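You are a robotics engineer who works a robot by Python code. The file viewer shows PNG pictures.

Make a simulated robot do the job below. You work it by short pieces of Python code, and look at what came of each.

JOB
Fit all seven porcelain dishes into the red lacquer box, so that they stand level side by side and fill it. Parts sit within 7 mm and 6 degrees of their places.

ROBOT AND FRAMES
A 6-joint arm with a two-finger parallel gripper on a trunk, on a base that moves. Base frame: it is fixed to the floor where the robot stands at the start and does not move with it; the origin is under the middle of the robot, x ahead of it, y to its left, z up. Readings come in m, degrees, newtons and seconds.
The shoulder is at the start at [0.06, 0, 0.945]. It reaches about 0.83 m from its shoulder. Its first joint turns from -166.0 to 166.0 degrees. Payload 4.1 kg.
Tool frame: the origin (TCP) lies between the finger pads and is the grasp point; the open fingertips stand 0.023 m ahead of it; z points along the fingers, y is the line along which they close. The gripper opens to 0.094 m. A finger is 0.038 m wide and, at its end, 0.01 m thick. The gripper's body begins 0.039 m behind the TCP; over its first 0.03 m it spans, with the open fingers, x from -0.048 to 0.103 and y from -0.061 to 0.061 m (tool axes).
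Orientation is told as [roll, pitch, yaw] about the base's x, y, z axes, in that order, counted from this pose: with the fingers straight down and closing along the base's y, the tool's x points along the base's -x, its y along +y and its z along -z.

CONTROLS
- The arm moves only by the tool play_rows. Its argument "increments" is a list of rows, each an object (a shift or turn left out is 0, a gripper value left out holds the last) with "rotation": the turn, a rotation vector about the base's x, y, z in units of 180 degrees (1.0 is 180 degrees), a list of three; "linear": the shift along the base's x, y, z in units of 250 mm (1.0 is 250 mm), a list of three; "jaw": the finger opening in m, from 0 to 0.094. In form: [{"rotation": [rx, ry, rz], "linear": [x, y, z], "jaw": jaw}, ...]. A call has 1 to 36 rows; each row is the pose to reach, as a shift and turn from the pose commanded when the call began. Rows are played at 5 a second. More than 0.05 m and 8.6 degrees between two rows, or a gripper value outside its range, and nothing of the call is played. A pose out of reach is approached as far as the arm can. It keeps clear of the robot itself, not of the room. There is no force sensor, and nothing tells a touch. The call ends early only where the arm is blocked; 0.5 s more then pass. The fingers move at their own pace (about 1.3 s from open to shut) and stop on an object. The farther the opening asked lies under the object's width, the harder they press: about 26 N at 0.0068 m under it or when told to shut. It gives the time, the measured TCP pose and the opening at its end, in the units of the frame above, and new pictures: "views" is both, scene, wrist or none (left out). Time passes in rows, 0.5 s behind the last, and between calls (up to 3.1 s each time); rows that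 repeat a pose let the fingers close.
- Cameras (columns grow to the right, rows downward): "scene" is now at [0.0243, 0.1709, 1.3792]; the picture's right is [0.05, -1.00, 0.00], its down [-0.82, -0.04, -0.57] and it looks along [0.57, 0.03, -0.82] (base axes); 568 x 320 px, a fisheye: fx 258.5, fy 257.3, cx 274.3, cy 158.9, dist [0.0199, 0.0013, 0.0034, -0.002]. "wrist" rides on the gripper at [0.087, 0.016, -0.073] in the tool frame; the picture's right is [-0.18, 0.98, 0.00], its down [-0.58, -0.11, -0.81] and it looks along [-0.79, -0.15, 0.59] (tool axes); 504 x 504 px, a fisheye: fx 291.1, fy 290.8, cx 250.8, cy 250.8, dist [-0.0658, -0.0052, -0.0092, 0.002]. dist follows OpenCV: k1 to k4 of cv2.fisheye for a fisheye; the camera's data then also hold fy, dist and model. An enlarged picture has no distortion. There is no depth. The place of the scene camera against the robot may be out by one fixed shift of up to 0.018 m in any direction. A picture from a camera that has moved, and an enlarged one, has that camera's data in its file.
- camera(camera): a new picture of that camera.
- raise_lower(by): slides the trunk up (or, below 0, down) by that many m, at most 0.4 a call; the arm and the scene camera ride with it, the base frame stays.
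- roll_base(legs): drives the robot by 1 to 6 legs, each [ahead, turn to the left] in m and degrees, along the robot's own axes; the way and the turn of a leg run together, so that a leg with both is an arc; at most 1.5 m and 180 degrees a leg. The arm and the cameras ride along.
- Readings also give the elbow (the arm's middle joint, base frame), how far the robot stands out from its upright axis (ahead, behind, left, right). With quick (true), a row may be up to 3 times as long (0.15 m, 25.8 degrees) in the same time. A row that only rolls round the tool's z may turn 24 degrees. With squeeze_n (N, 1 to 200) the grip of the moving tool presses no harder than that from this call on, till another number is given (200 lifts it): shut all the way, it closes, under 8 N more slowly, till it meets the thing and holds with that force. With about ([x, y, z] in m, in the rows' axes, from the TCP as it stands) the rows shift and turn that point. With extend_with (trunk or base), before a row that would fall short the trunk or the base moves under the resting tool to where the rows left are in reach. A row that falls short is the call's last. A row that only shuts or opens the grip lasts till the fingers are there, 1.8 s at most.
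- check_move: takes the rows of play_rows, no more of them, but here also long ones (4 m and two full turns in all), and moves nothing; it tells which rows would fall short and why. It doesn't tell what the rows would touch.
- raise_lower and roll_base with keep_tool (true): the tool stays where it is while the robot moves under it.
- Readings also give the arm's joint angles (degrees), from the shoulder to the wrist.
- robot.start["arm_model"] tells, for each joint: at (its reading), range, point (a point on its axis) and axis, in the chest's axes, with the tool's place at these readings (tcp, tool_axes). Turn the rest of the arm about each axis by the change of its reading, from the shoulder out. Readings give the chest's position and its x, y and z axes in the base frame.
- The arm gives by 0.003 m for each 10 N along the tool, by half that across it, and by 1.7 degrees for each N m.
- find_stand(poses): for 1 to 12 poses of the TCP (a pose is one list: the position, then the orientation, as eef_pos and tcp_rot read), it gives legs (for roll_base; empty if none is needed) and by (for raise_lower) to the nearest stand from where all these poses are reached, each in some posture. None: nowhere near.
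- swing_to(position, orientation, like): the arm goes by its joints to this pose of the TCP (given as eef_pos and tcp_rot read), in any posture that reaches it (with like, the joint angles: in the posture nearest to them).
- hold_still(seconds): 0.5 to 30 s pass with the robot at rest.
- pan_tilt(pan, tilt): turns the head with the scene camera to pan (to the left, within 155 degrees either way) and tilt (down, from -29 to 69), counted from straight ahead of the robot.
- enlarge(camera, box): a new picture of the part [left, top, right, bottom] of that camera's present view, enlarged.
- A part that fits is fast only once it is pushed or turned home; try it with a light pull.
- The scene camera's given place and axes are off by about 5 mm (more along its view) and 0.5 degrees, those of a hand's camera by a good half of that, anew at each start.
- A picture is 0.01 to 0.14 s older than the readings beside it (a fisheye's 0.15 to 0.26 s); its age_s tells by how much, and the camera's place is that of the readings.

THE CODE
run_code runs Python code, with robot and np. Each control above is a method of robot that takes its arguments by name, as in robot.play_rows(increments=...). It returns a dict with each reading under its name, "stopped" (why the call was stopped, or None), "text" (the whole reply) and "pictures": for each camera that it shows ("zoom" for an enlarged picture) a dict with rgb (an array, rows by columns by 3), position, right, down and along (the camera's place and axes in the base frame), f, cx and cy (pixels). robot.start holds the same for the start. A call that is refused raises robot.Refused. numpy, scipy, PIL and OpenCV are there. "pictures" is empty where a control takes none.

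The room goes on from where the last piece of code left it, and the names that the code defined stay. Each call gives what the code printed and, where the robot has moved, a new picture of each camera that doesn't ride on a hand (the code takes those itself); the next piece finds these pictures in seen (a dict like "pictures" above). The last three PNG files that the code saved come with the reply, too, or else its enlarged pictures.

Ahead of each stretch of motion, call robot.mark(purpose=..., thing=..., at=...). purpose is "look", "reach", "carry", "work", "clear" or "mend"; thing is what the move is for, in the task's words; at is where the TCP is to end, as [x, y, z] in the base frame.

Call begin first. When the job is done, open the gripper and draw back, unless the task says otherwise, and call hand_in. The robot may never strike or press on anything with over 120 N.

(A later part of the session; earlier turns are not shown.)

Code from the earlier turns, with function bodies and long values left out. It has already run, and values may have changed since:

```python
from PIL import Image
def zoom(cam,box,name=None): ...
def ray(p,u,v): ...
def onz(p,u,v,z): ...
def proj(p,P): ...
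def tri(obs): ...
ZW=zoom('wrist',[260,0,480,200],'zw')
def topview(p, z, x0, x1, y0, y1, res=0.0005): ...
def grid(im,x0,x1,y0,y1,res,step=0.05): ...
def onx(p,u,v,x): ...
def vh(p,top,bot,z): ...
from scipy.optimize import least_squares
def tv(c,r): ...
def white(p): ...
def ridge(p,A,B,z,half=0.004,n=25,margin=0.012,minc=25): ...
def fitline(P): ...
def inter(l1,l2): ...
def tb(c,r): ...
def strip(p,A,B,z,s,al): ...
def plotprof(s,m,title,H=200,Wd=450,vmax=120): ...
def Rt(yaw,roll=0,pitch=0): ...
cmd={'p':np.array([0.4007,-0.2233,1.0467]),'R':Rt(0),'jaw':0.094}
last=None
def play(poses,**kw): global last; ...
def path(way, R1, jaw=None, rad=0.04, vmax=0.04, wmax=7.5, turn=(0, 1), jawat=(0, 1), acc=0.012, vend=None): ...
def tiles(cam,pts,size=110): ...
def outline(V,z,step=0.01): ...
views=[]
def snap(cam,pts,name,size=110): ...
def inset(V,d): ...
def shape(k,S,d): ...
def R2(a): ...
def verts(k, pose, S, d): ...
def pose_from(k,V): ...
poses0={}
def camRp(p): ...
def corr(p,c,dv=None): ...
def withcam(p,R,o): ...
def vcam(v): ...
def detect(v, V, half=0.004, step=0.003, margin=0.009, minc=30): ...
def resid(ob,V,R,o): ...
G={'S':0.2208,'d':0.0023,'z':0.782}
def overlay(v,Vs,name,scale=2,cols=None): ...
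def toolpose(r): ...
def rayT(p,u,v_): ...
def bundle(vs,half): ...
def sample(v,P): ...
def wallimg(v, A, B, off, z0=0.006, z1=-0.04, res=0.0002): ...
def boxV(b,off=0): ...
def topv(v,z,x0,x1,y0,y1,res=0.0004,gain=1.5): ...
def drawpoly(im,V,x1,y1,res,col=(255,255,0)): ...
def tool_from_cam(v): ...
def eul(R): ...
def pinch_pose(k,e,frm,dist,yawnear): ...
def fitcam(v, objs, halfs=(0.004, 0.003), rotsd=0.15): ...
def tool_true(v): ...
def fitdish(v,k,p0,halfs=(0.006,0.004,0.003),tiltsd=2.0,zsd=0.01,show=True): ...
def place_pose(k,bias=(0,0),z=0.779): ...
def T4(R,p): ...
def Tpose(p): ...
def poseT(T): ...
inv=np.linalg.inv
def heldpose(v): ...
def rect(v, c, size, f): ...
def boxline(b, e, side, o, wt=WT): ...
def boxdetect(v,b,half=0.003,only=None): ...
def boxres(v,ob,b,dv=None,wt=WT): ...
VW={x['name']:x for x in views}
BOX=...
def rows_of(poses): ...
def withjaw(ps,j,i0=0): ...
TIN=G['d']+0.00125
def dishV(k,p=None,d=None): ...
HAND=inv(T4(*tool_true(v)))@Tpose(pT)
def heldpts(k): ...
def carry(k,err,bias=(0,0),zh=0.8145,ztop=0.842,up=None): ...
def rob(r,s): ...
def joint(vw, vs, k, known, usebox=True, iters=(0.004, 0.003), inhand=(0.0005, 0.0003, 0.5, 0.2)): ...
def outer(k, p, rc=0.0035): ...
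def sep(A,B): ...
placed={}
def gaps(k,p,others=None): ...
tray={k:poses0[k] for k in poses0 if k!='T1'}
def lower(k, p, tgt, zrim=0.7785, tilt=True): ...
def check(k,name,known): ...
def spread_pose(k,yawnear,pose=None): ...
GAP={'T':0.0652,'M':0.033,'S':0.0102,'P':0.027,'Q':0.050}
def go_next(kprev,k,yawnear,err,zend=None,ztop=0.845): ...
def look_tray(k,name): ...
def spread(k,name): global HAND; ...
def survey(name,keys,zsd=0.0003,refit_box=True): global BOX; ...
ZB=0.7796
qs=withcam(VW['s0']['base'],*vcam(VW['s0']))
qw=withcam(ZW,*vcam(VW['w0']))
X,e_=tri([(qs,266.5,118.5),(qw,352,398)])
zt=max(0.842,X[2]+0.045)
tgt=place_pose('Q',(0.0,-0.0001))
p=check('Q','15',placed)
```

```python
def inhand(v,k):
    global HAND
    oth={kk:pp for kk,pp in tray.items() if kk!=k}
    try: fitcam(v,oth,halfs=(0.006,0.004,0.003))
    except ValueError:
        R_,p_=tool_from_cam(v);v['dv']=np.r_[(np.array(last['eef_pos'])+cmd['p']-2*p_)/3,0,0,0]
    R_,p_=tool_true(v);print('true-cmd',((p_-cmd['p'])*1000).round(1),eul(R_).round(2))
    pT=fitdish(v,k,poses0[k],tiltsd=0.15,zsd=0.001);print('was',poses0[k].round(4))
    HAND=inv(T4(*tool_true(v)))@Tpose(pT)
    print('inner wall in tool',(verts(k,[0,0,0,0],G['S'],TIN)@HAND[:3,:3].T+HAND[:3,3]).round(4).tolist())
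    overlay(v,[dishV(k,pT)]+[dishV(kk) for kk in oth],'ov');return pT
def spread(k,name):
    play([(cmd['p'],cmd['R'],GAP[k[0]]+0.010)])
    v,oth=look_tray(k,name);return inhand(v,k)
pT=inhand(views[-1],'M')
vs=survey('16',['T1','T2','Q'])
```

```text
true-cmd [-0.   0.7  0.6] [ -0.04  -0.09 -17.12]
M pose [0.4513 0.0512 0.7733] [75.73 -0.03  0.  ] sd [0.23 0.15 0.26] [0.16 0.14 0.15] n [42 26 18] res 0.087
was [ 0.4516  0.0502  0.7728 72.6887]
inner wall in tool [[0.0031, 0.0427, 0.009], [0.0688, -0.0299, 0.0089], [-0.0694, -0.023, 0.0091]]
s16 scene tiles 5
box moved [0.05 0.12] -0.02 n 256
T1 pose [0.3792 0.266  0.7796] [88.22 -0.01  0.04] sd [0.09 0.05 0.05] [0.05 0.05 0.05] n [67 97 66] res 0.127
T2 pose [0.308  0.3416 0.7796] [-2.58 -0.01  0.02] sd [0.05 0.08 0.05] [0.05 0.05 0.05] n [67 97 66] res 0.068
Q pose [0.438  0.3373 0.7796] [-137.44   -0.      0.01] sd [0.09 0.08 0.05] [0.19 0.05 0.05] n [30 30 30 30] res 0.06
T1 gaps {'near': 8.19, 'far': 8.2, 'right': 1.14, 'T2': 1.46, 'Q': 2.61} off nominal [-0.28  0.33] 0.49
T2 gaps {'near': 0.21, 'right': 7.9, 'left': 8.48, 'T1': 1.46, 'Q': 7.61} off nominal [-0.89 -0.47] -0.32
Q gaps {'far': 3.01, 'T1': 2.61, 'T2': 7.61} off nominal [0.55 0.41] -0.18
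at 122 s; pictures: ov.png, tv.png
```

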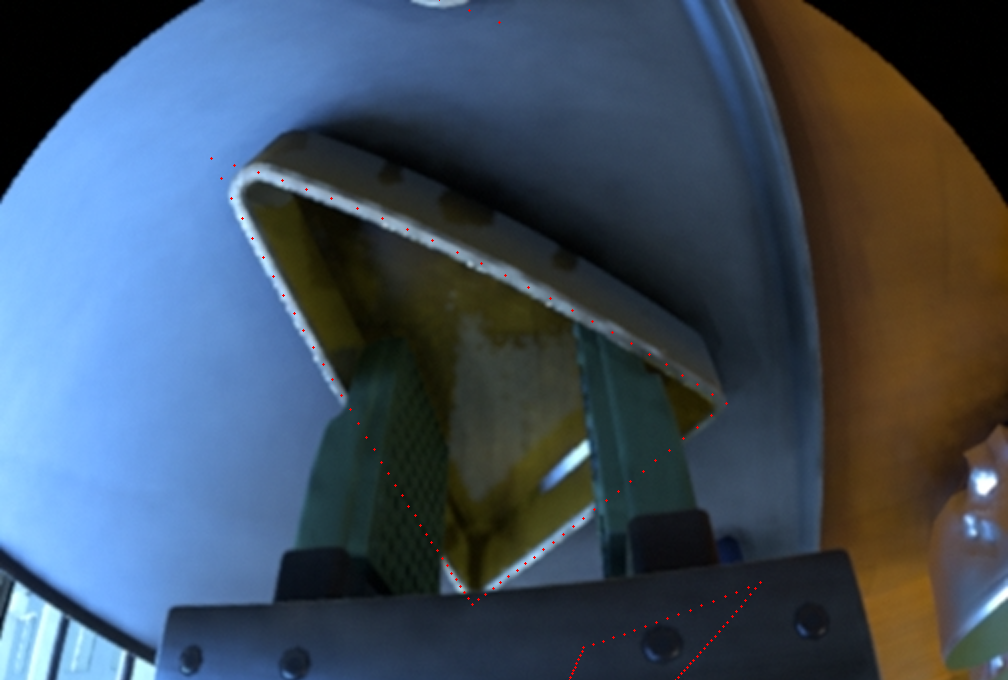

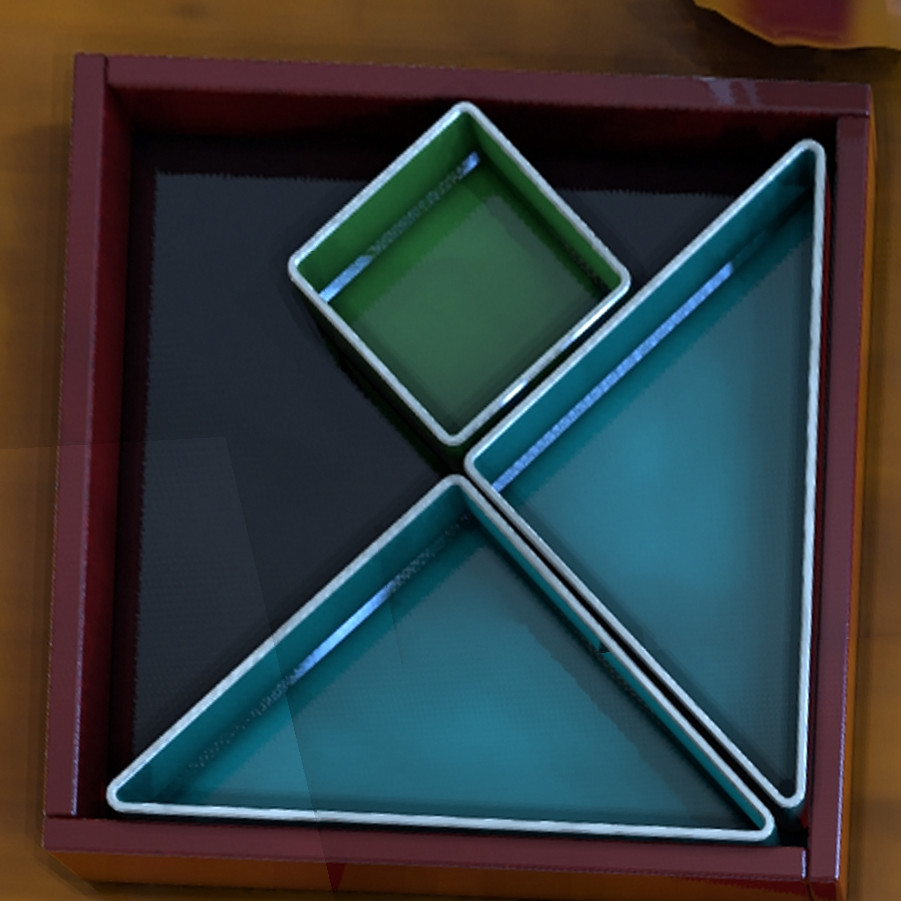

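```python
tray.pop('M',None)
r=carry('M',(0.0008,0.0008),zh=0.817,ztop=0.853)
def check(k,name,known,ih=(0.001,0.0003,1.5,0.25)):
    vw=snap('wrist',np.vstack([heldpts(k),outline(boxV(BOX,0.005),0)]+[outline(dishV(kk,pp),0) for kk,pp in known.items()]),'w'+name,110)
    vs=snap('scene',np.vstack([heldpts(k),outline(boxV(BOX,0.005),0)]),'s'+name,75)
    p=joint(vw,vs,k,known,iters=(0.004,0.0028,0.0022),inhand=ih);print('gaps',gaps(k,p))
    overlay(vw,[dishV(k,p),boxV(BOX)]+[dishV(kk,pp) for kk,pp in known.items()],'ov',cols=[(255,0,0),(255,255,0)]+[(255,0,255)]*7)
    return p
p=check('M','17',placed)
print('nominal',place_pose('M'),gaps('M',place_pose('M')))
```

```text
target [0.4623 0.4117 0.788 ] [ -0.02  -0.08 -50.11]
rows 16 t 127.6 stopped None pos [0.4619, 0.4118, 0.8143] err mm [ 0.4  0.9 -2.7] rot [0.0, 0.1, -49.8] cmd [  0.     0.   -50.11] gap 0.0331 chest [0.0003, 0.0008, 0.9449] j [-45.6, 49.6, 0.0, 68.7, 0.2, 61.7, 95.5]
w17 wrist tiles 9
s17 scene tiles 4
n/res [(195, 0.05), (45, 0.31), (97, 0.07), (294, 0.09), (123, 0.19), (106, 0.15)] [['T1', 'T2', 'Q'], ['T1', 'T2', 'Q']]
dvw [-0.17  0.97 -0.54] [ 0.03  0.   -0.02] dvs [-0.21 -0.01  0.13] [-0.01 -0.01  0.04]
tool true-cmd [ 0.9  1.5 -3. ] [  0.07   0.28 -49.95] sd [0.26 0.17 0.21]
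M [0.459  0.4102 0.8053] [42.43  0.32  0.06] sd [0.16 0.13 0.16] [0.1  0.16 0.17] slip [ 0.18 -0.09  0.25] [-0.46 -0.01 -0.11]
gaps {'far': 1.21, 'left': 0.69, 'Q': 1.94}
nominal [ 0.45869327  0.40960698  0.779      42.73608064] {'far': 1.65, 'left': 1.65, 'Q': 1.47}
at 131 s; pictures: scene, ov.png
```

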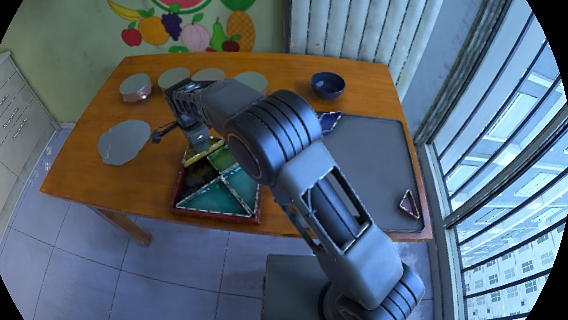

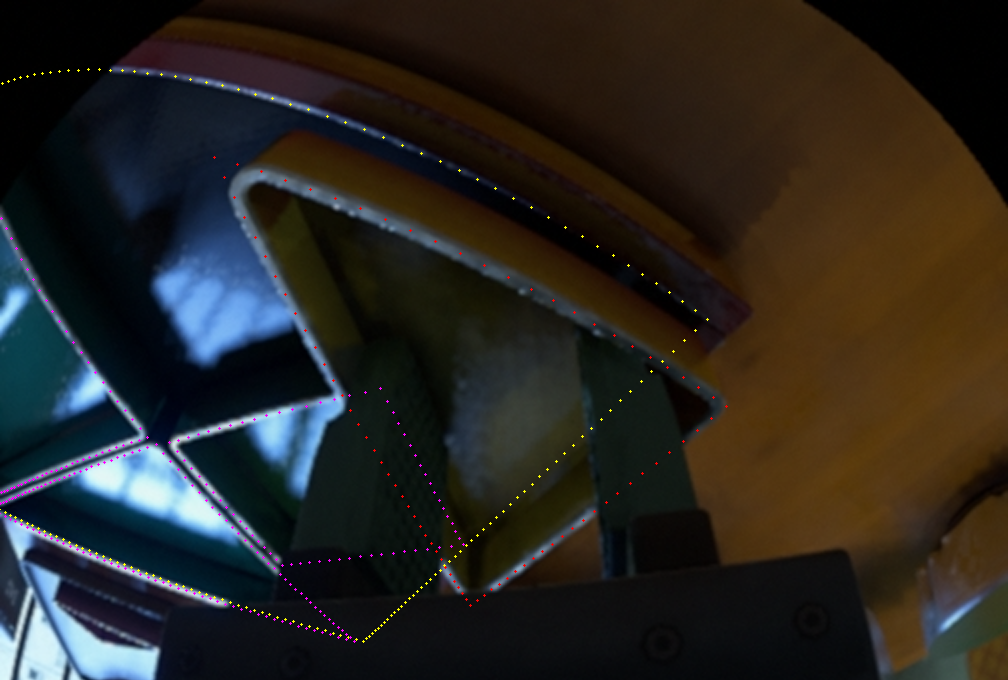

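```python
tgt=place_pose('M',(0.0002,0.0003));print(gaps('M',tgt))
r=lower('M',p,tgt,zrim=0.7788)
p=check('M','18',placed);print(tgt)
```

```text
{'far': 1.45, 'left': 1.35, 'Q': 1.83}
shift mm [ -0.09  -0.25 -26.49] rot [ -0.16  -0.28 -49.8 ]
rows 7 t 132.8 stopped None pos [0.4622, 0.4119, 0.789] err mm [ 0.8  1.3 -1.5] rot [-0.4, -0.3, -49.9] cmd [ -0.16  -0.28 -49.8 ] gap 0.0331 chest [0.0003, 0.0008, 0.9449] j [-45.8, 52.0, 0.0, 68.9, -0.3, 59.4, 95.8]
w18 wrist tiles 10
s18 scene tiles 4
n/res [(65, 0.11), (5, 0.57), (95, 0.09), (284, 0.07), (157, 0.65), (108, 0.07)] [['T1', 'Q'], ['T1', 'T2', 'Q']]
dvw [-1.37  0.3   0.59] [-0.07  0.27  0.23] dvs [-0.34 -0.    0.19] [-0.   -0.02  0.01]
tool true-cmd [-0.2  0.5  0.2] [ -0.56  -0.11 -49.62] sd [0.34 0.3  0.32]
M [0.4576 0.4091 0.7824] [42.53 -0.15  0.42] sd [0.19 0.17 0.21] [0.11 0.17 0.18] slip [0.04 0.16 0.59] [-0.69  0.23  0.03]
gaps {'far': 2.61, 'left': 1.94, 'Q': 0.28}
[ 0.45890497  0.40989884  0.779      42.73608064]
at 136 s; pictures: scene, ov.png
```

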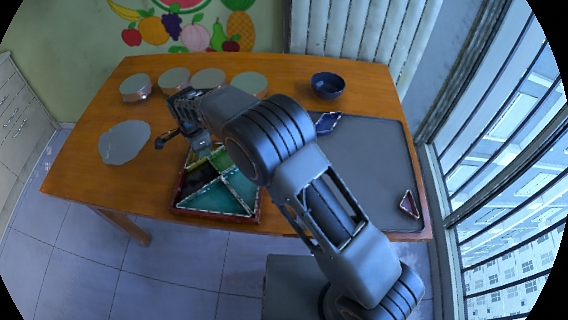

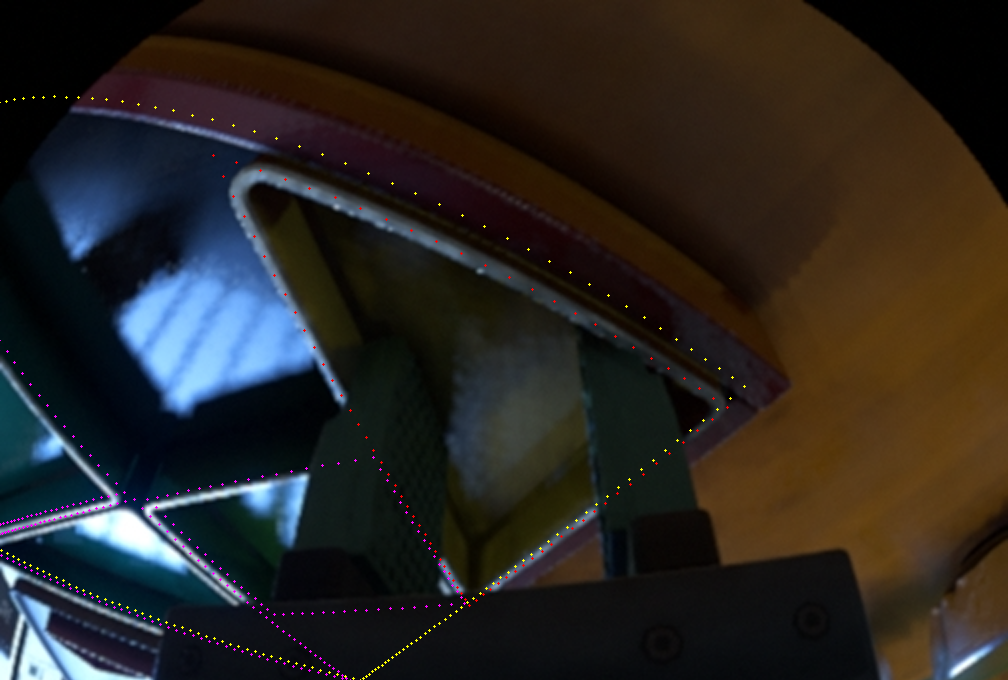

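```python
vw,vs=views[-2],views[-1]
vs['dv']=VW['s0']['dv'].copy()
ob=boxdetect(vs,BOX,half=0.003)
so=least_squares(lambda x:rob(boxres(vs,ob,np.r_[x[0],x[1],BOX[2],x[2],BOX[4]],None,0.01016),0.0003),BOX[[0,1,3]],x_scale=[1e-3,1e-3,.1])
print('box moved',((so.x[:2]-BOX[:2])*1000).round(2),round(so.x[2]-BOX[3],2),'n',len(ob))
for k in placed: print(placed[k].round(4));fitdish(vs,k,placed[k],halfs=(0.0022,0.0019),tiltsd=0.05,zsd=0.00005)
pm=fitdish(vs,'M',np.r_[tgt[:2],ZB,tgt[3]],halfs=(0.003,0.0022,0.0019),tiltsd=0.05,zsd=0.00005);print(gaps('M',pm))
im=topv(vs,ZB,0.25,0.52,0.205,0.475,res=0.0003,gain=1.2);drawpoly(im,boxV(BOX),0.52,0.475,0.0003)
for k in placed: drawpoly(im,dishV(k,placed[k]),0.52,0.475,0.0003,(255,0,0))
Image.fromarray(im).save('tv.png')
vw['dv']=np.zeros(6)
R_,p_=tool_true(vw);print('cam-cmd',((p_-cmd['p'])*1000).round(1),eul(R_).round(2))
print(heldpose(vw))
overlay(vw,[dishV('M',heldpose(vw)),boxV(BOX)]+[dishV(kk,pp) for kk,pp in placed.items()],'ov',cols=[(255,0,0),(255,255,0)]+[(255,0,255)]*7)
```

```text
box moved [ 0.03 -0.12] -0.15 n 164
[ 0.3792  0.266   0.7796 88.2223]
T1 pose [0.3793 0.2659 0.7796] [88.18 -0.01  0.01] sd [0.13 0.12 0.05] [0.09 0.05 0.05] n [67 37 21] res 0.076
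[ 0.308   0.3416  0.7796 -2.5843]
T2 pose [0.3081 0.3415 0.7796] [-2.63 -0.01  0.02] sd [0.05 0.08 0.05] [0.05 0.05 0.05] n [67 98 66] res 0.062
[   0.438     0.3373    0.7796 -137.4422]
Q pose [0.438  0.3372 0.7796] [-137.41   -0.01    0.  ] sd [0.11 0.1  0.05] [0.27 0.05 0.05] n [28 21  0 27] res 0.059
M pose [0.4594 0.4104 0.7796] [42.37  0.   -0.  ] sd [0.16 0.14 0.05] [0.13 0.05 0.05] n [33 50 20] res 0.089
{'far': 0.77, 'left': 0.46, 'Q': 2.28}
cam-cmd [ 1.2  0.1 -0.3] [ -0.31  -0.23 -49.86]
[ 0.4589695   0.40859804  0.78128965 42.98436226 -0.30506132  0.12323115]
at 136 s; pictures: tv.png, ov.png
```

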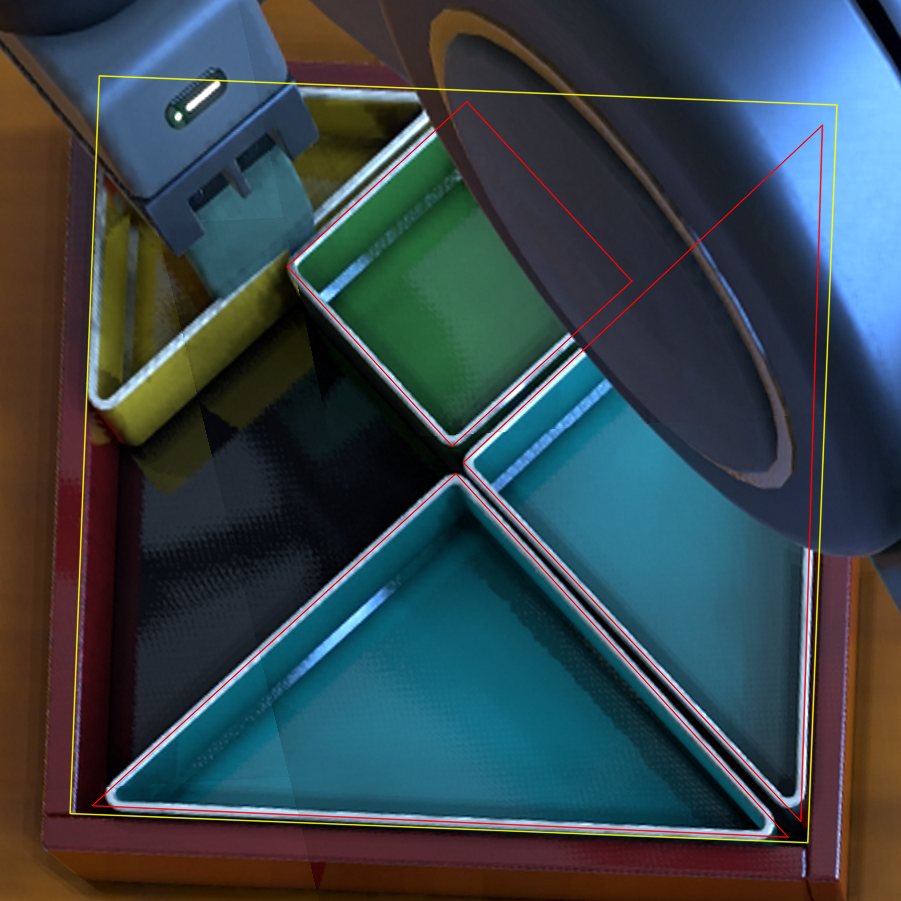

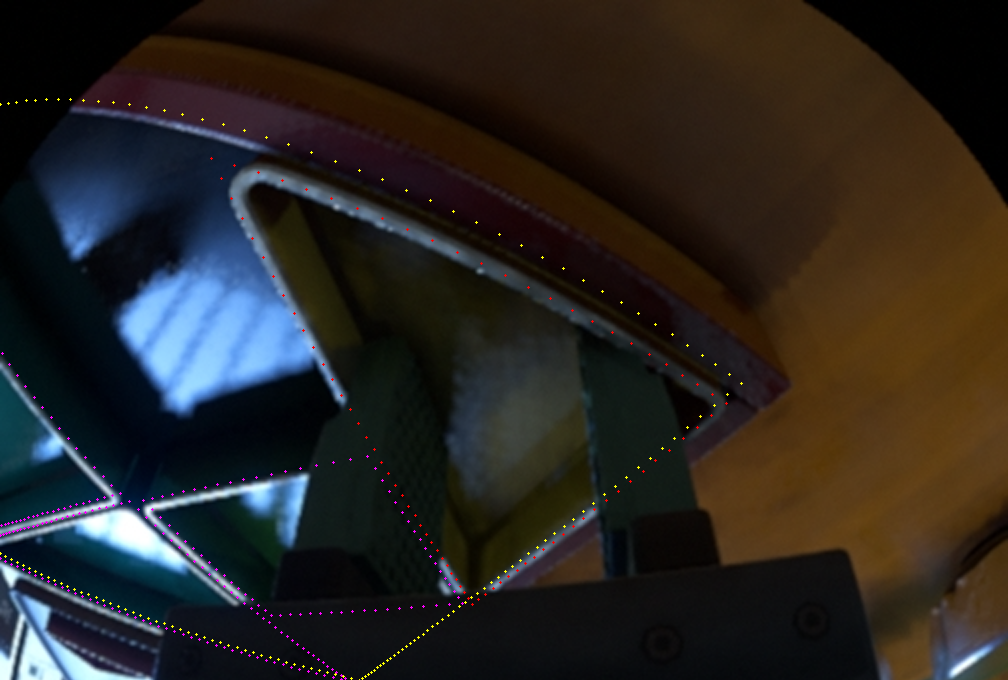

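```python
def initdv(vw,known):
    # coarse search of the view offset by the brightness of the neighbours' rims
    R_,p_=tool_from_cam(vw);d0=(np.array(vw['read']['eef_pos'])-p_)/2
    vw['dv']=np.r_[d0,0,0,0]
vw['dv']=np.array([0.0004,0.0017,-0.0018,0,0,0])
p=joint(vw,vs,'M',placed,iters=(0.004,0.0028,0.0022),inhand=(0.001,0.0003,1.5,0.25));print(gaps('M',p))
overlay(vw,[dishV('M',p),boxV(BOX)]+[dishV(kk,pp) for kk,pp in placed.items()],'ov',cols=[(255,0,0),(255,255,0)]+[(255,0,255)]*7)
```

```text
n/res [(161, 0.07), (39, 0.48), (94, 0.07), (284, 0.07), (156, 0.59), (108, 0.09)] [['T1', 'T2', 'Q'], ['T1', 'T2', 'Q']]
dvw [-0.32  1.87 -1.37] [ 0.13 -0.08 -0.07] dvs [-0.2  -0.04  0.16] [-0.01 -0.01  0.03]
tool true-cmd [ 0.9  2.1 -1.8] [ -0.16  -0.18 -49.93] sd [0.3  0.18 0.2 ]
M [0.4589 0.4104 0.78  ] [42.35 -0.22  0.02] sd [0.16 0.14 0.15] [0.1  0.16 0.17] slip [ 0.23 -0.2   0.26] [-0.56 -0.05 -0.03]
{'far': 1.25, 'left': 0.41, 'Q': 1.92}
at 136 s; pictures: ov.png
```

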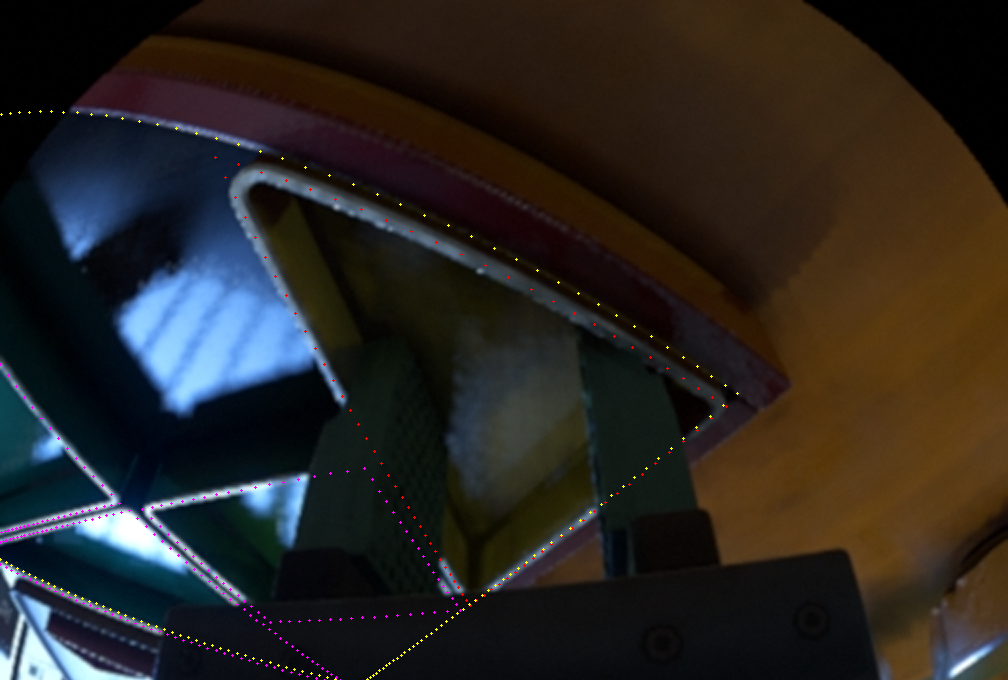

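```python
placed['M']=p[:4].copy()
qs=withcam(VW['s0']['base'],*vcam(VW['s0']))
for z in (0.79,0.81,0.83): print(z,[onz(qs,u,v_,z).round(3).tolist() for u,v_ in ((328,93),(311,82),(345,83),(328,72))])
print('foot',onz(qs,327,100,0.755).round(3))
gp,gy=spread_pose('P',-30);Rg=Rt(gy)
print([(gp+Rg@np.array([x,y,-0.039])).round(3).tolist() for x in (-0.048,0.103) for y in (-0.061,0.061)])
```

```text
0.79 [[0.728, 0.026, 0.79], [0.785, 0.083, 0.79], [0.794, -0.044, 0.79], [0.856, 0.014, 0.79]]
0.81 [[0.704, 0.031, 0.81], [0.759, 0.086, 0.81], [0.768, -0.037, 0.81], [0.828, 0.02, 0.81]]
0.83 [[0.68, 0.036, 0.83], [0.733, 0.089, 0.83], [0.742, -0.029, 0.83], [0.799, 0.025, 0.83]]
foot [0.73  0.024 0.755]
[[0.615, -0.041, 0.82], [0.676, 0.065, 0.82], [0.484, 0.034, 0.82], [0.545, 0.14, 0.82]]
at 136 s; pictures: none, as the robot has not moved
```

```python
GAP['P']=0.029
r=go_next('M','P',-30,(0.0003,0.0003,-0.0008),ztop=0.865)
pT=spread('P','19')
vs=survey('19',['T1','T2','Q','M'])
```

```text
grip [0.6036 0.0361 0.7813] -29.84
rows 1 t 137.4 stopped None pos [0.4626, 0.4124, 0.7904] err mm [ 1.2  1.8 -0.1] rot [-0.4, -0.3, -49.9] cmd [ -0.16  -0.28 -49.8 ] gap 0.0146 chest [0.0002, 0.0007, 0.9449] j [-45.8, 52.0, 0.0, 68.8, -0.3, 59.5, 95.8]
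rows 17 t 141.1 stopped None pos [0.602, 0.0362, 0.7823] err mm [-1.3  0.4  0.2] rot [0.1, 0.1, -30.0] cmd [  0.     0.   -29.84] gap 0.0086 chest [0.0003, 0.0007, 0.9449] j [-3.8, 46.9, 0.0, 79.9, 0.0, 53.3, 33.8]
rows 1 t 146.3 stopped None pos [0.602, 0.0361, 0.7824] err mm [-1.3  0.3  0.3] rot [0.1, 0.0, -30.0] cmd [  0.     0.   -29.84] gap 0.0291 chest [0.0002, 0.0006, 0.9449] j [-3.8, 46.9, 0.0, 79.9, 0.0, 53.3, 33.8]
w19 wrist tiles 5
true-cmd [-0.4  0.1  0.1] [  0.12   0.05 -29.96]
P pose [0.6028 0.0354 0.774 ] [-29.9   -0.01  -0.02] sd [0.15 0.16 0.25] [0.12 0.15 0.15] n [28  7 18 26] res 0.049
was [  0.6036   0.0361   0.7728 -29.8396]
inner wall in tool [[0.0737, 0.0233, 0.0084], [0.0258, -0.0245, 0.0083], [-0.0742, -0.0244, 0.0081], [-0.0263, 0.0234, 0.0083]]
s19 scene tiles 5
box moved [ 0.02 -0.01] 0.05 n 241
T1 pose [0.3793 0.266  0.7796] [88.21 -0.01  0.03] sd [0.09 0.05 0.05] [0.05 0.05 0.05] n [67 97 66] res 0.094
T2 pose [0.3081 0.3416 0.7796] [-2.54 -0.01  0.01] sd [0.05 0.08 0.05] [0.05 0.05 0.05] n [67 97 66] res 0.066
Q pose [0.4382 0.3373 0.7796] [-137.43   -0.01    0.01] sd [0.09 0.08 0.05] [0.19 0.05 0.05] n [30 30 30 30] res 0.078
M pose [0.4588 0.4083 0.7796] [43.58 -0.01  0.01] sd [0.1  0.09 0.05] [0.1  0.05 0.05] n [44 63 44] res 0.062
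T1 gaps {'near': 8.31, 'far': 8.07, 'right': 1.21, 'T2': 1.57, 'Q': 2.65} off nominal [-0.14  0.37] 0.47
T2 gaps {'near': 0.34, 'right': 7.92, 'left': 8.47, 'T1': 1.57, 'Q': 7.72} off nominal [-0.83 -0.43] -0.28
Q gaps {'far': 2.85, 'T1': 2.65, 'T2': 7.72, 'M': 0.61} off nominal [0.72 0.46] -0.16
M gaps {'far': 0.53, 'left': 2.48, 'Q': 0.61} off nominal [ 0.21 -1.3 ] 0.84
at 150 s; pictures: scene, ov.png, tv.png
```

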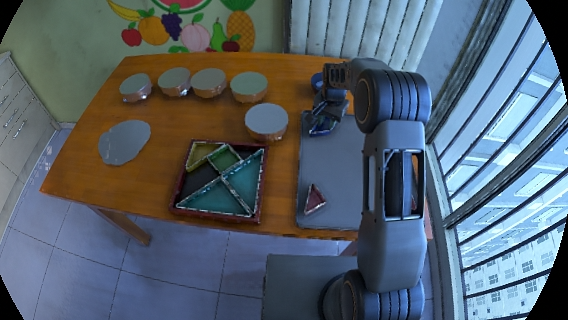

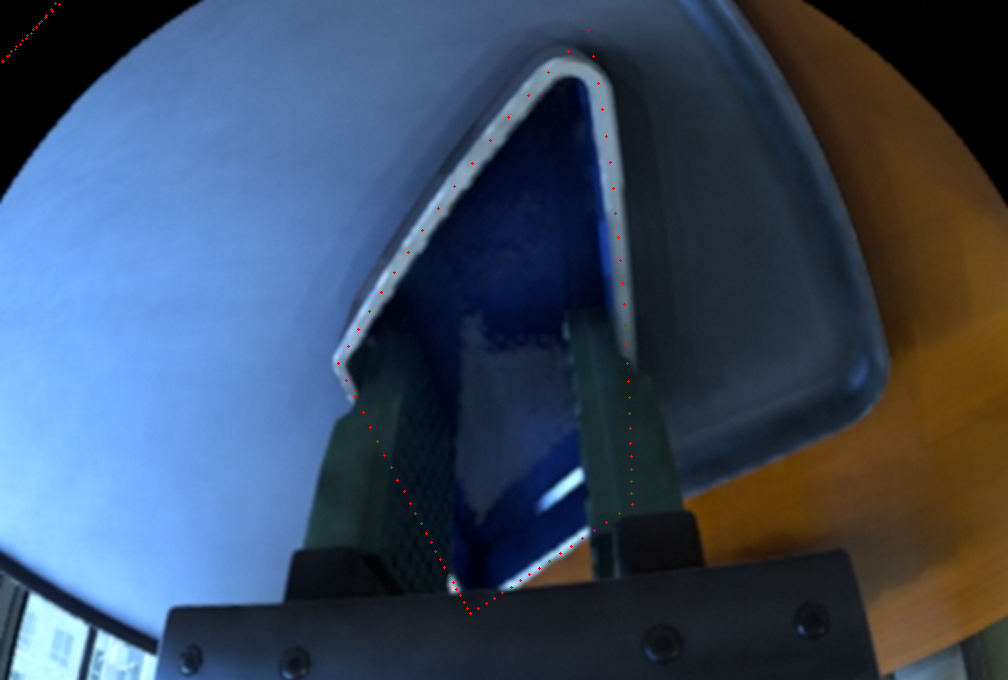

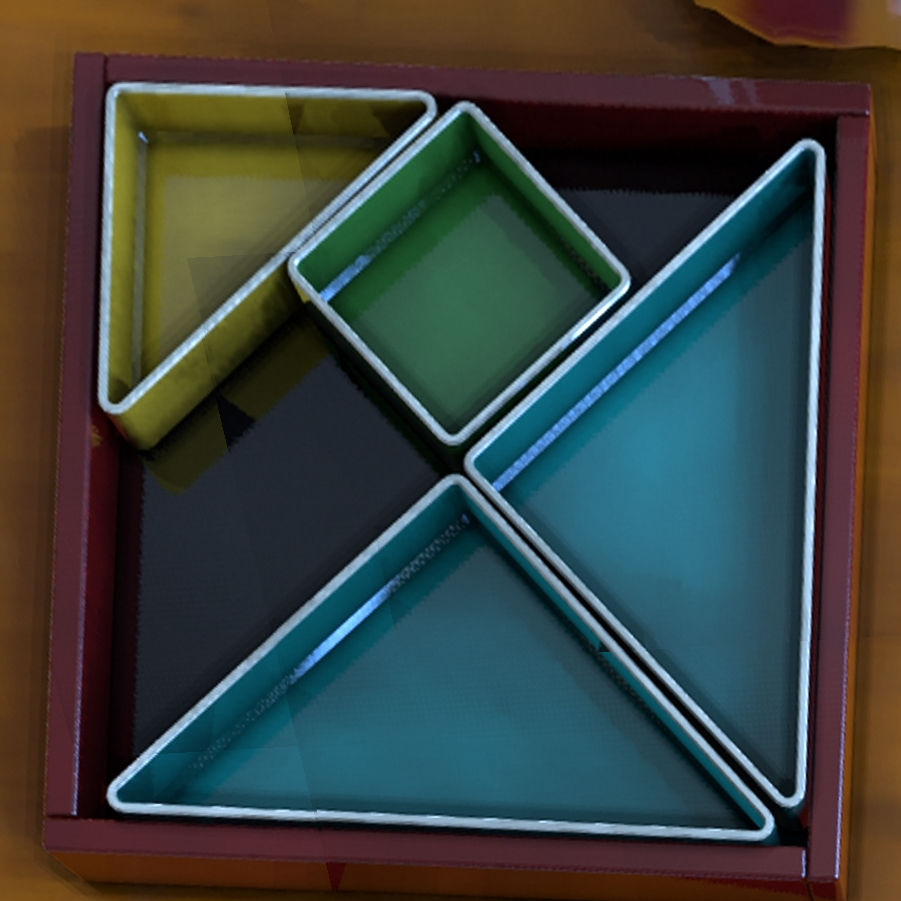

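```python
from scipy.optimize import minimize
def bestposes(keys,wall_bias=0.0004):
    def mk(x): return {k:np.r_[place_pose(k,x[3*i:3*i+2]/1000)[:3],place_pose(k)[3]+x[3*i+2]] for i,k in enumerate(keys)}
    def cost(x):
        P=mk(x);al={**placed,**P};c=0
        for k in keys:
            O=outer(k,P[k]);Lc=(O-BOX[:2])@R2(BOX[3]);h=BOX[4]/2
            g=[Lc[:,0].min()+h+wall_bias,h-Lc[:,0].max()+wall_bias,Lc[:,1].min()+h+wall_bias,h-Lc[:,1].max()+wall_bias]+[sep(O,outer(kk,pp)) for kk,pp in al.items() if kk!=k]
            c+=np.exp(-np.array(g)/0.0005).sum()
        return np.log(c)
    so=minimize(cost,np.zeros(3*len(keys)),method='Powell',options={'xtol':0.02,'ftol':1e-3,'maxfev':900});P=mk(so.x)
    for k in keys: print(k,so.x[3*keys.index(k):3*keys.index(k)+3].round(2),gaps(k,P[k],{**placed,**P}))
    return P,so.x
BP,bx=bestposes(['P','S1']);BP2,bx2=bestposes(['S2'])
tray.pop('P',None)
r=carry('P',(0.0007,0.0014),bias=bx[:2]/1000,zh=0.818,ztop=0.862)
def check(k,name,known,ih=(0.001,0.0003,1.5,0.25)):
    vw=snap('wrist',np.vstack([heldpts(k),outline(boxV(BOX,0.005),0)]+[outline(dishV(kk,pp),0) for kk,pp in known.items()]),'w'+name,110)
    vs=snap('scene',np.vstack([heldpts(k),outline(boxV(BOX,0.005),0)]),'s'+name,75)
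    R_,p_=tool_from_cam(vw);vw['dv']=np.r_[(np.array(last['eef_pos'])+cmd['p']+[0.0005,0.001,-0.0005]-2*p_)/3,0,0,0]
    p=joint(vw,vs,k,known,iters=(0.003,0.003,0.0025,0.0022),inhand=ih);print('gaps',gaps(k,p))
    overlay(vw,[dishV(k,p),boxV(BOX)]+[dishV(kk,pp) for kk,pp in known.items()],'ov',cols=[(255,0,0),(255,255,0)]+[(255,0,255)]*7)
    return p
p=check('P','20',placed)
print('target',BP['P'])
```

```text
P [-1.37 -0.4  -0.28] {'near': 6.93, 'left': 1.7, 'T2': 1.78, 'M': 1.83, 'S1': 2.46}
S1 [-0.68 -0.73 -0.27] {'T1': 4.99, 'T2': 2.28, 'Q': 2.28, 'P': 2.46}
S2 [0.32 0.47 0.  ] {'far': 1.33, 'right': 8.66, 'T1': 1.9, 'Q': 1.9}
target [0.3565 0.423  0.7873] [ 0.12  0.07 -2.33]
rows 19 t 156.4 stopped None pos [0.3538, 0.4218, 0.8171] err mm [-2.   0.2 -0.9] rot [-0.2, -0.1, -2.7] cmd [ 0.    0.   -2.33] gap 0.0291 chest [0.0002, 0.0008, 0.9449] j [-55.1, 38.5, 0.0, 88.0, -0.3, 53.6, 57.9]
w20 wrist tiles 11
s20 scene tiles 4
n/res [(290, 0.04), (46, 1.13), (62, 0.07), (198, 0.06), (64, 0.13), (62, 0.09)] [['T1', 'T2', 'Q'], ['T1', 'T2', 'Q']]
dvw [ 0.18  0.4  -0.83] [ 0.04  0.02 -0.01] dvs [-0.14 -0.02  0.15] [-0.01 -0.    0.03]
tool true-cmd [-1.   1.6 -0.3] [-0.11 -0.04 -2.51] sd [0.15 0.2  0.23]
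P [0.3549 0.4226 0.8093] [-2.54 -0.27  0.03] sd [0.19 0.14 0.24] [0.11 0.24 0.17] slip [-0.1   0.07 -0.07] [-0.09 -0.03  0.13]
gaps {'near': 5.15, 'left': 1.57, 'T2': 0.61, 'M': 2.99}
target [ 0.35671312  0.42243195  0.779      -2.54131931]
at 160 s; pictures: scene, ov.png
```

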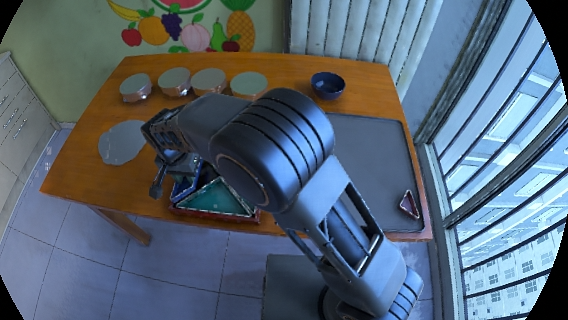

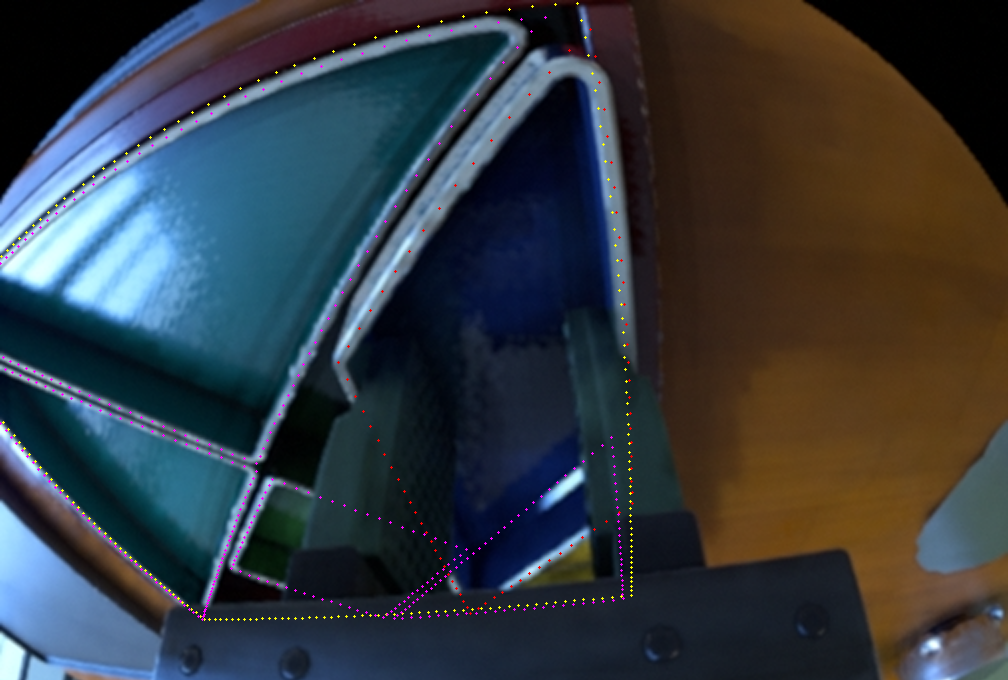

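```python
tgt=BP['P'].copy();tgt[:2]-=[0.0004,0.0001]
r=lower('P',p,tgt,zrim=0.7783)
p=check('P','21',placed);print(BP['P'])
```

```text
shift mm [  1.37  -0.35 -31.01] rot [ 0.27 -0.02 -2.33]
rows 7 t 161.9 stopped None pos [0.3575, 0.4214, 0.7882] err mm [0.3 0.2 1.2] rot [0.2, -0.2, -2.5] cmd [ 0.27 -0.02 -2.33] gap 0.0291 chest [0.0001, 0.0005, 0.945] j [-54.8, 41.6, 0.0, 88.4, 0.1, 49.8, 57.2]
w21 wrist tiles 13
s21 scene tiles 4
n/res [(198, 0.05), (27, 0.93), (75, 0.04), (154, 0.06), (83, 0.61), (59, 0.09)] [['T1', 'T2', 'Q', 'M'], ['T1', 'T2']]
dvw [-0.59  1.16 -1.54] [ 0.08 -0.01 -0.02] dvs [-0.08 -0.04  0.09] [-0.02 -0.    0.04]
tool true-cmd [0.3 2.3 0.6] [ 0.26  0.14 -2.49] sd [0.15 0.18 0.21]
P [0.3578 0.423  0.7793] [-2.48  0.1   0.18] sd [0.17 0.14 0.22] [0.11 0.24 0.18] slip [0.17 0.05 0.01] [-0.06 -0.04  0.12]
gaps {'near': 7.99, 'left': 1.11, 'T2': 2.94, 'M': 0.58}
[ 0.35671312  0.42243195  0.779      -2.54131931]
at 166 s; pictures: scene, ov.png
```

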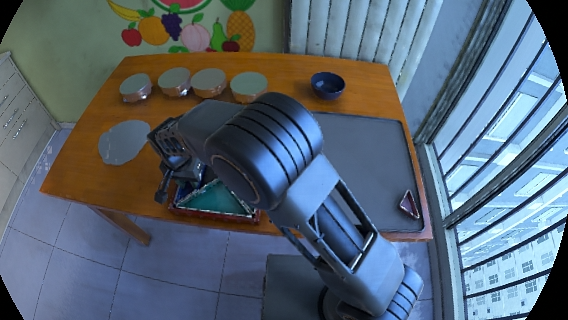

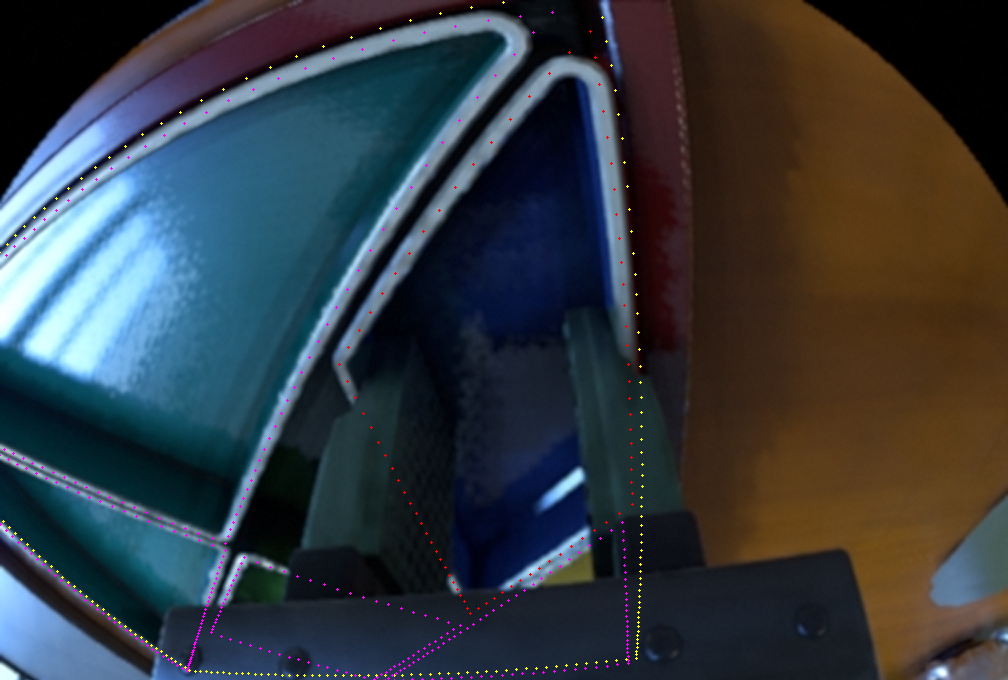

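```python
placed['P']=p[:4].copy()
r=go_next('P','S1',-12,(0.0003,0.0005,0),zend=0.808,ztop=0.84)
def hover_measure(k,name):
    v=snap('wrist',np.vstack([outline(dishV(kk),0) for kk in tray]),'w'+name,110)
    fitcam(v,{k:poses0[k]},halfs=(0.006,0.004,0.003),rotsd=0.1)
    R_,p_=tool_true(v);print('true-cmd',((p_-cmd['p'])*1000).round(1),eul(R_).round(2))
    overlay(v,[dishV(k)],'ov');return p_-cmd['p']
vs=snap('scene',np.vstack([outline(dishV(kk),0) for kk in tray]),'s22a',60);vs['dv']=VW['s0']['dv'].copy()
for k in tray:
    print(poses0[k].round(4))
    try: fitdish(vs,k,poses0[k],tiltsd=0.02,zsd=0.00005)
    except Exception as ex: print(k,'not seen')
err=hover_measure('S1','22')
vs=survey('22',['T1','T2','Q','M','P'])
```

```text
grip [0.3298 0.0863 0.7813] -12.31
rows 1 t 167.4 stopped None pos [0.357, 0.4222, 0.7871] err mm [-0.2  1.   0.1] rot [0.1, -0.1, -2.5] cmd [ 0.27 -0.02 -2.33] gap 0.0086 chest [0.0002, 0.0007, 0.9449] j [-54.8, 41.7, 0.0, 88.4, 0.1, 49.8, 57.3]
rows 14 t 170.6 stopped None pos [0.3293, 0.086, 0.8089] err mm [-0.2  0.2  0.9] rot [0.0, 0.0, -12.4] cmd [  0.     0.   -12.31] gap 0.0 chest [0.0002, 0.0007, 0.9449] j [-17.8, 6.9, 0.0, 140.9, -0.1, 32.2, 30.2]
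s22a scene tiles 2
[   0.3298    0.0862    0.7728 -102.3109]
S1 pose [0.3299 0.0859 0.7728] [-102.59    0.      0.  ] sd [0.16 0.23 0.05] [0.63 0.02 0.02] n [11  8 19] res 0.098
[ 0.319  -0.184   0.7728 97.7506]
S2 pose [ 0.3191 -0.184   0.7728] [97.96  0.    0.  ] sd [0.2  0.18 0.05] [0.34 0.02 0.02] n [ 4 15 28] res 0.029
w22 wrist tiles 4
dv [-0.01  0.87 -2.25] [ 0.01  0.01 -0.01] {'S1': (47, 0.117)}
true-cmd [ 0.7  1.4 -1.7] [ -0.04   0.01 -12.27]
s22 scene tiles 5
box moved [-0.13 -1.39] 0.09 n 244
BOX updated [ 0.38223404  0.3376941   0.77661152 -2.17567337  0.22148079]
T1 pose [0.3793 0.2661 0.7796] [88.19 -0.01  0.04] sd [0.09 0.05 0.05] [0.05 0.05 0.05] n [67 97 66] res 0.1
T2 pose [0.308  0.3417 0.7796] [-2.51 -0.02  0.01] sd [0.05 0.08 0.05] [0.05 0.05 0.05] n [67 97 66] res 0.08
Q pose [0.4382 0.3375 0.7796] [-137.34   -0.01    0.02] sd [0.09 0.08 0.05] [0.19 0.05 0.05] n [29 30 30 30] res 0.092
M pose [0.459  0.4084 0.7796] [43.44 -0.01  0.02] sd [0.1  0.09 0.05] [0.11 0.05 0.05] n [44 64 44] res 0.094
P pose [0.3578 0.4227 0.7796] [-2.38 -0.01  0.01] sd [0.14 0.07 0.05] [0.08 0.05 0.05] n [28 45 28 45] res 0.052
T1 gaps {'near': 8.18, 'far': 8.2, 'right': 2.89, 'T2': 1.65, 'Q': 2.78} off nominal [-0.21  1.88] 0.37
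T2 gaps {'near': 0.24, 'left': 6.8, 'T1': 1.65, 'Q': 7.8, 'P': 2.61} off nominal [-0.83  1.21] -0.34
Q gaps {'far': 2.74, 'T1': 2.78, 'T2': 7.8, 'M': 0.72} off nominal [0.82 1.91] -0.16
M gaps {'far': 0.45, 'left': 1.18, 'Q': 0.72, 'P': 1.11} off nominal [0.52 0.12] 0.62
P gaps {'near': 8.21, 'left': 0.02, 'T2': 2.61, 'M': 1.11} off nominal [-0.06  1.38] -0.2
at 171 s; pictures: scene, ov.png, tv.png
```

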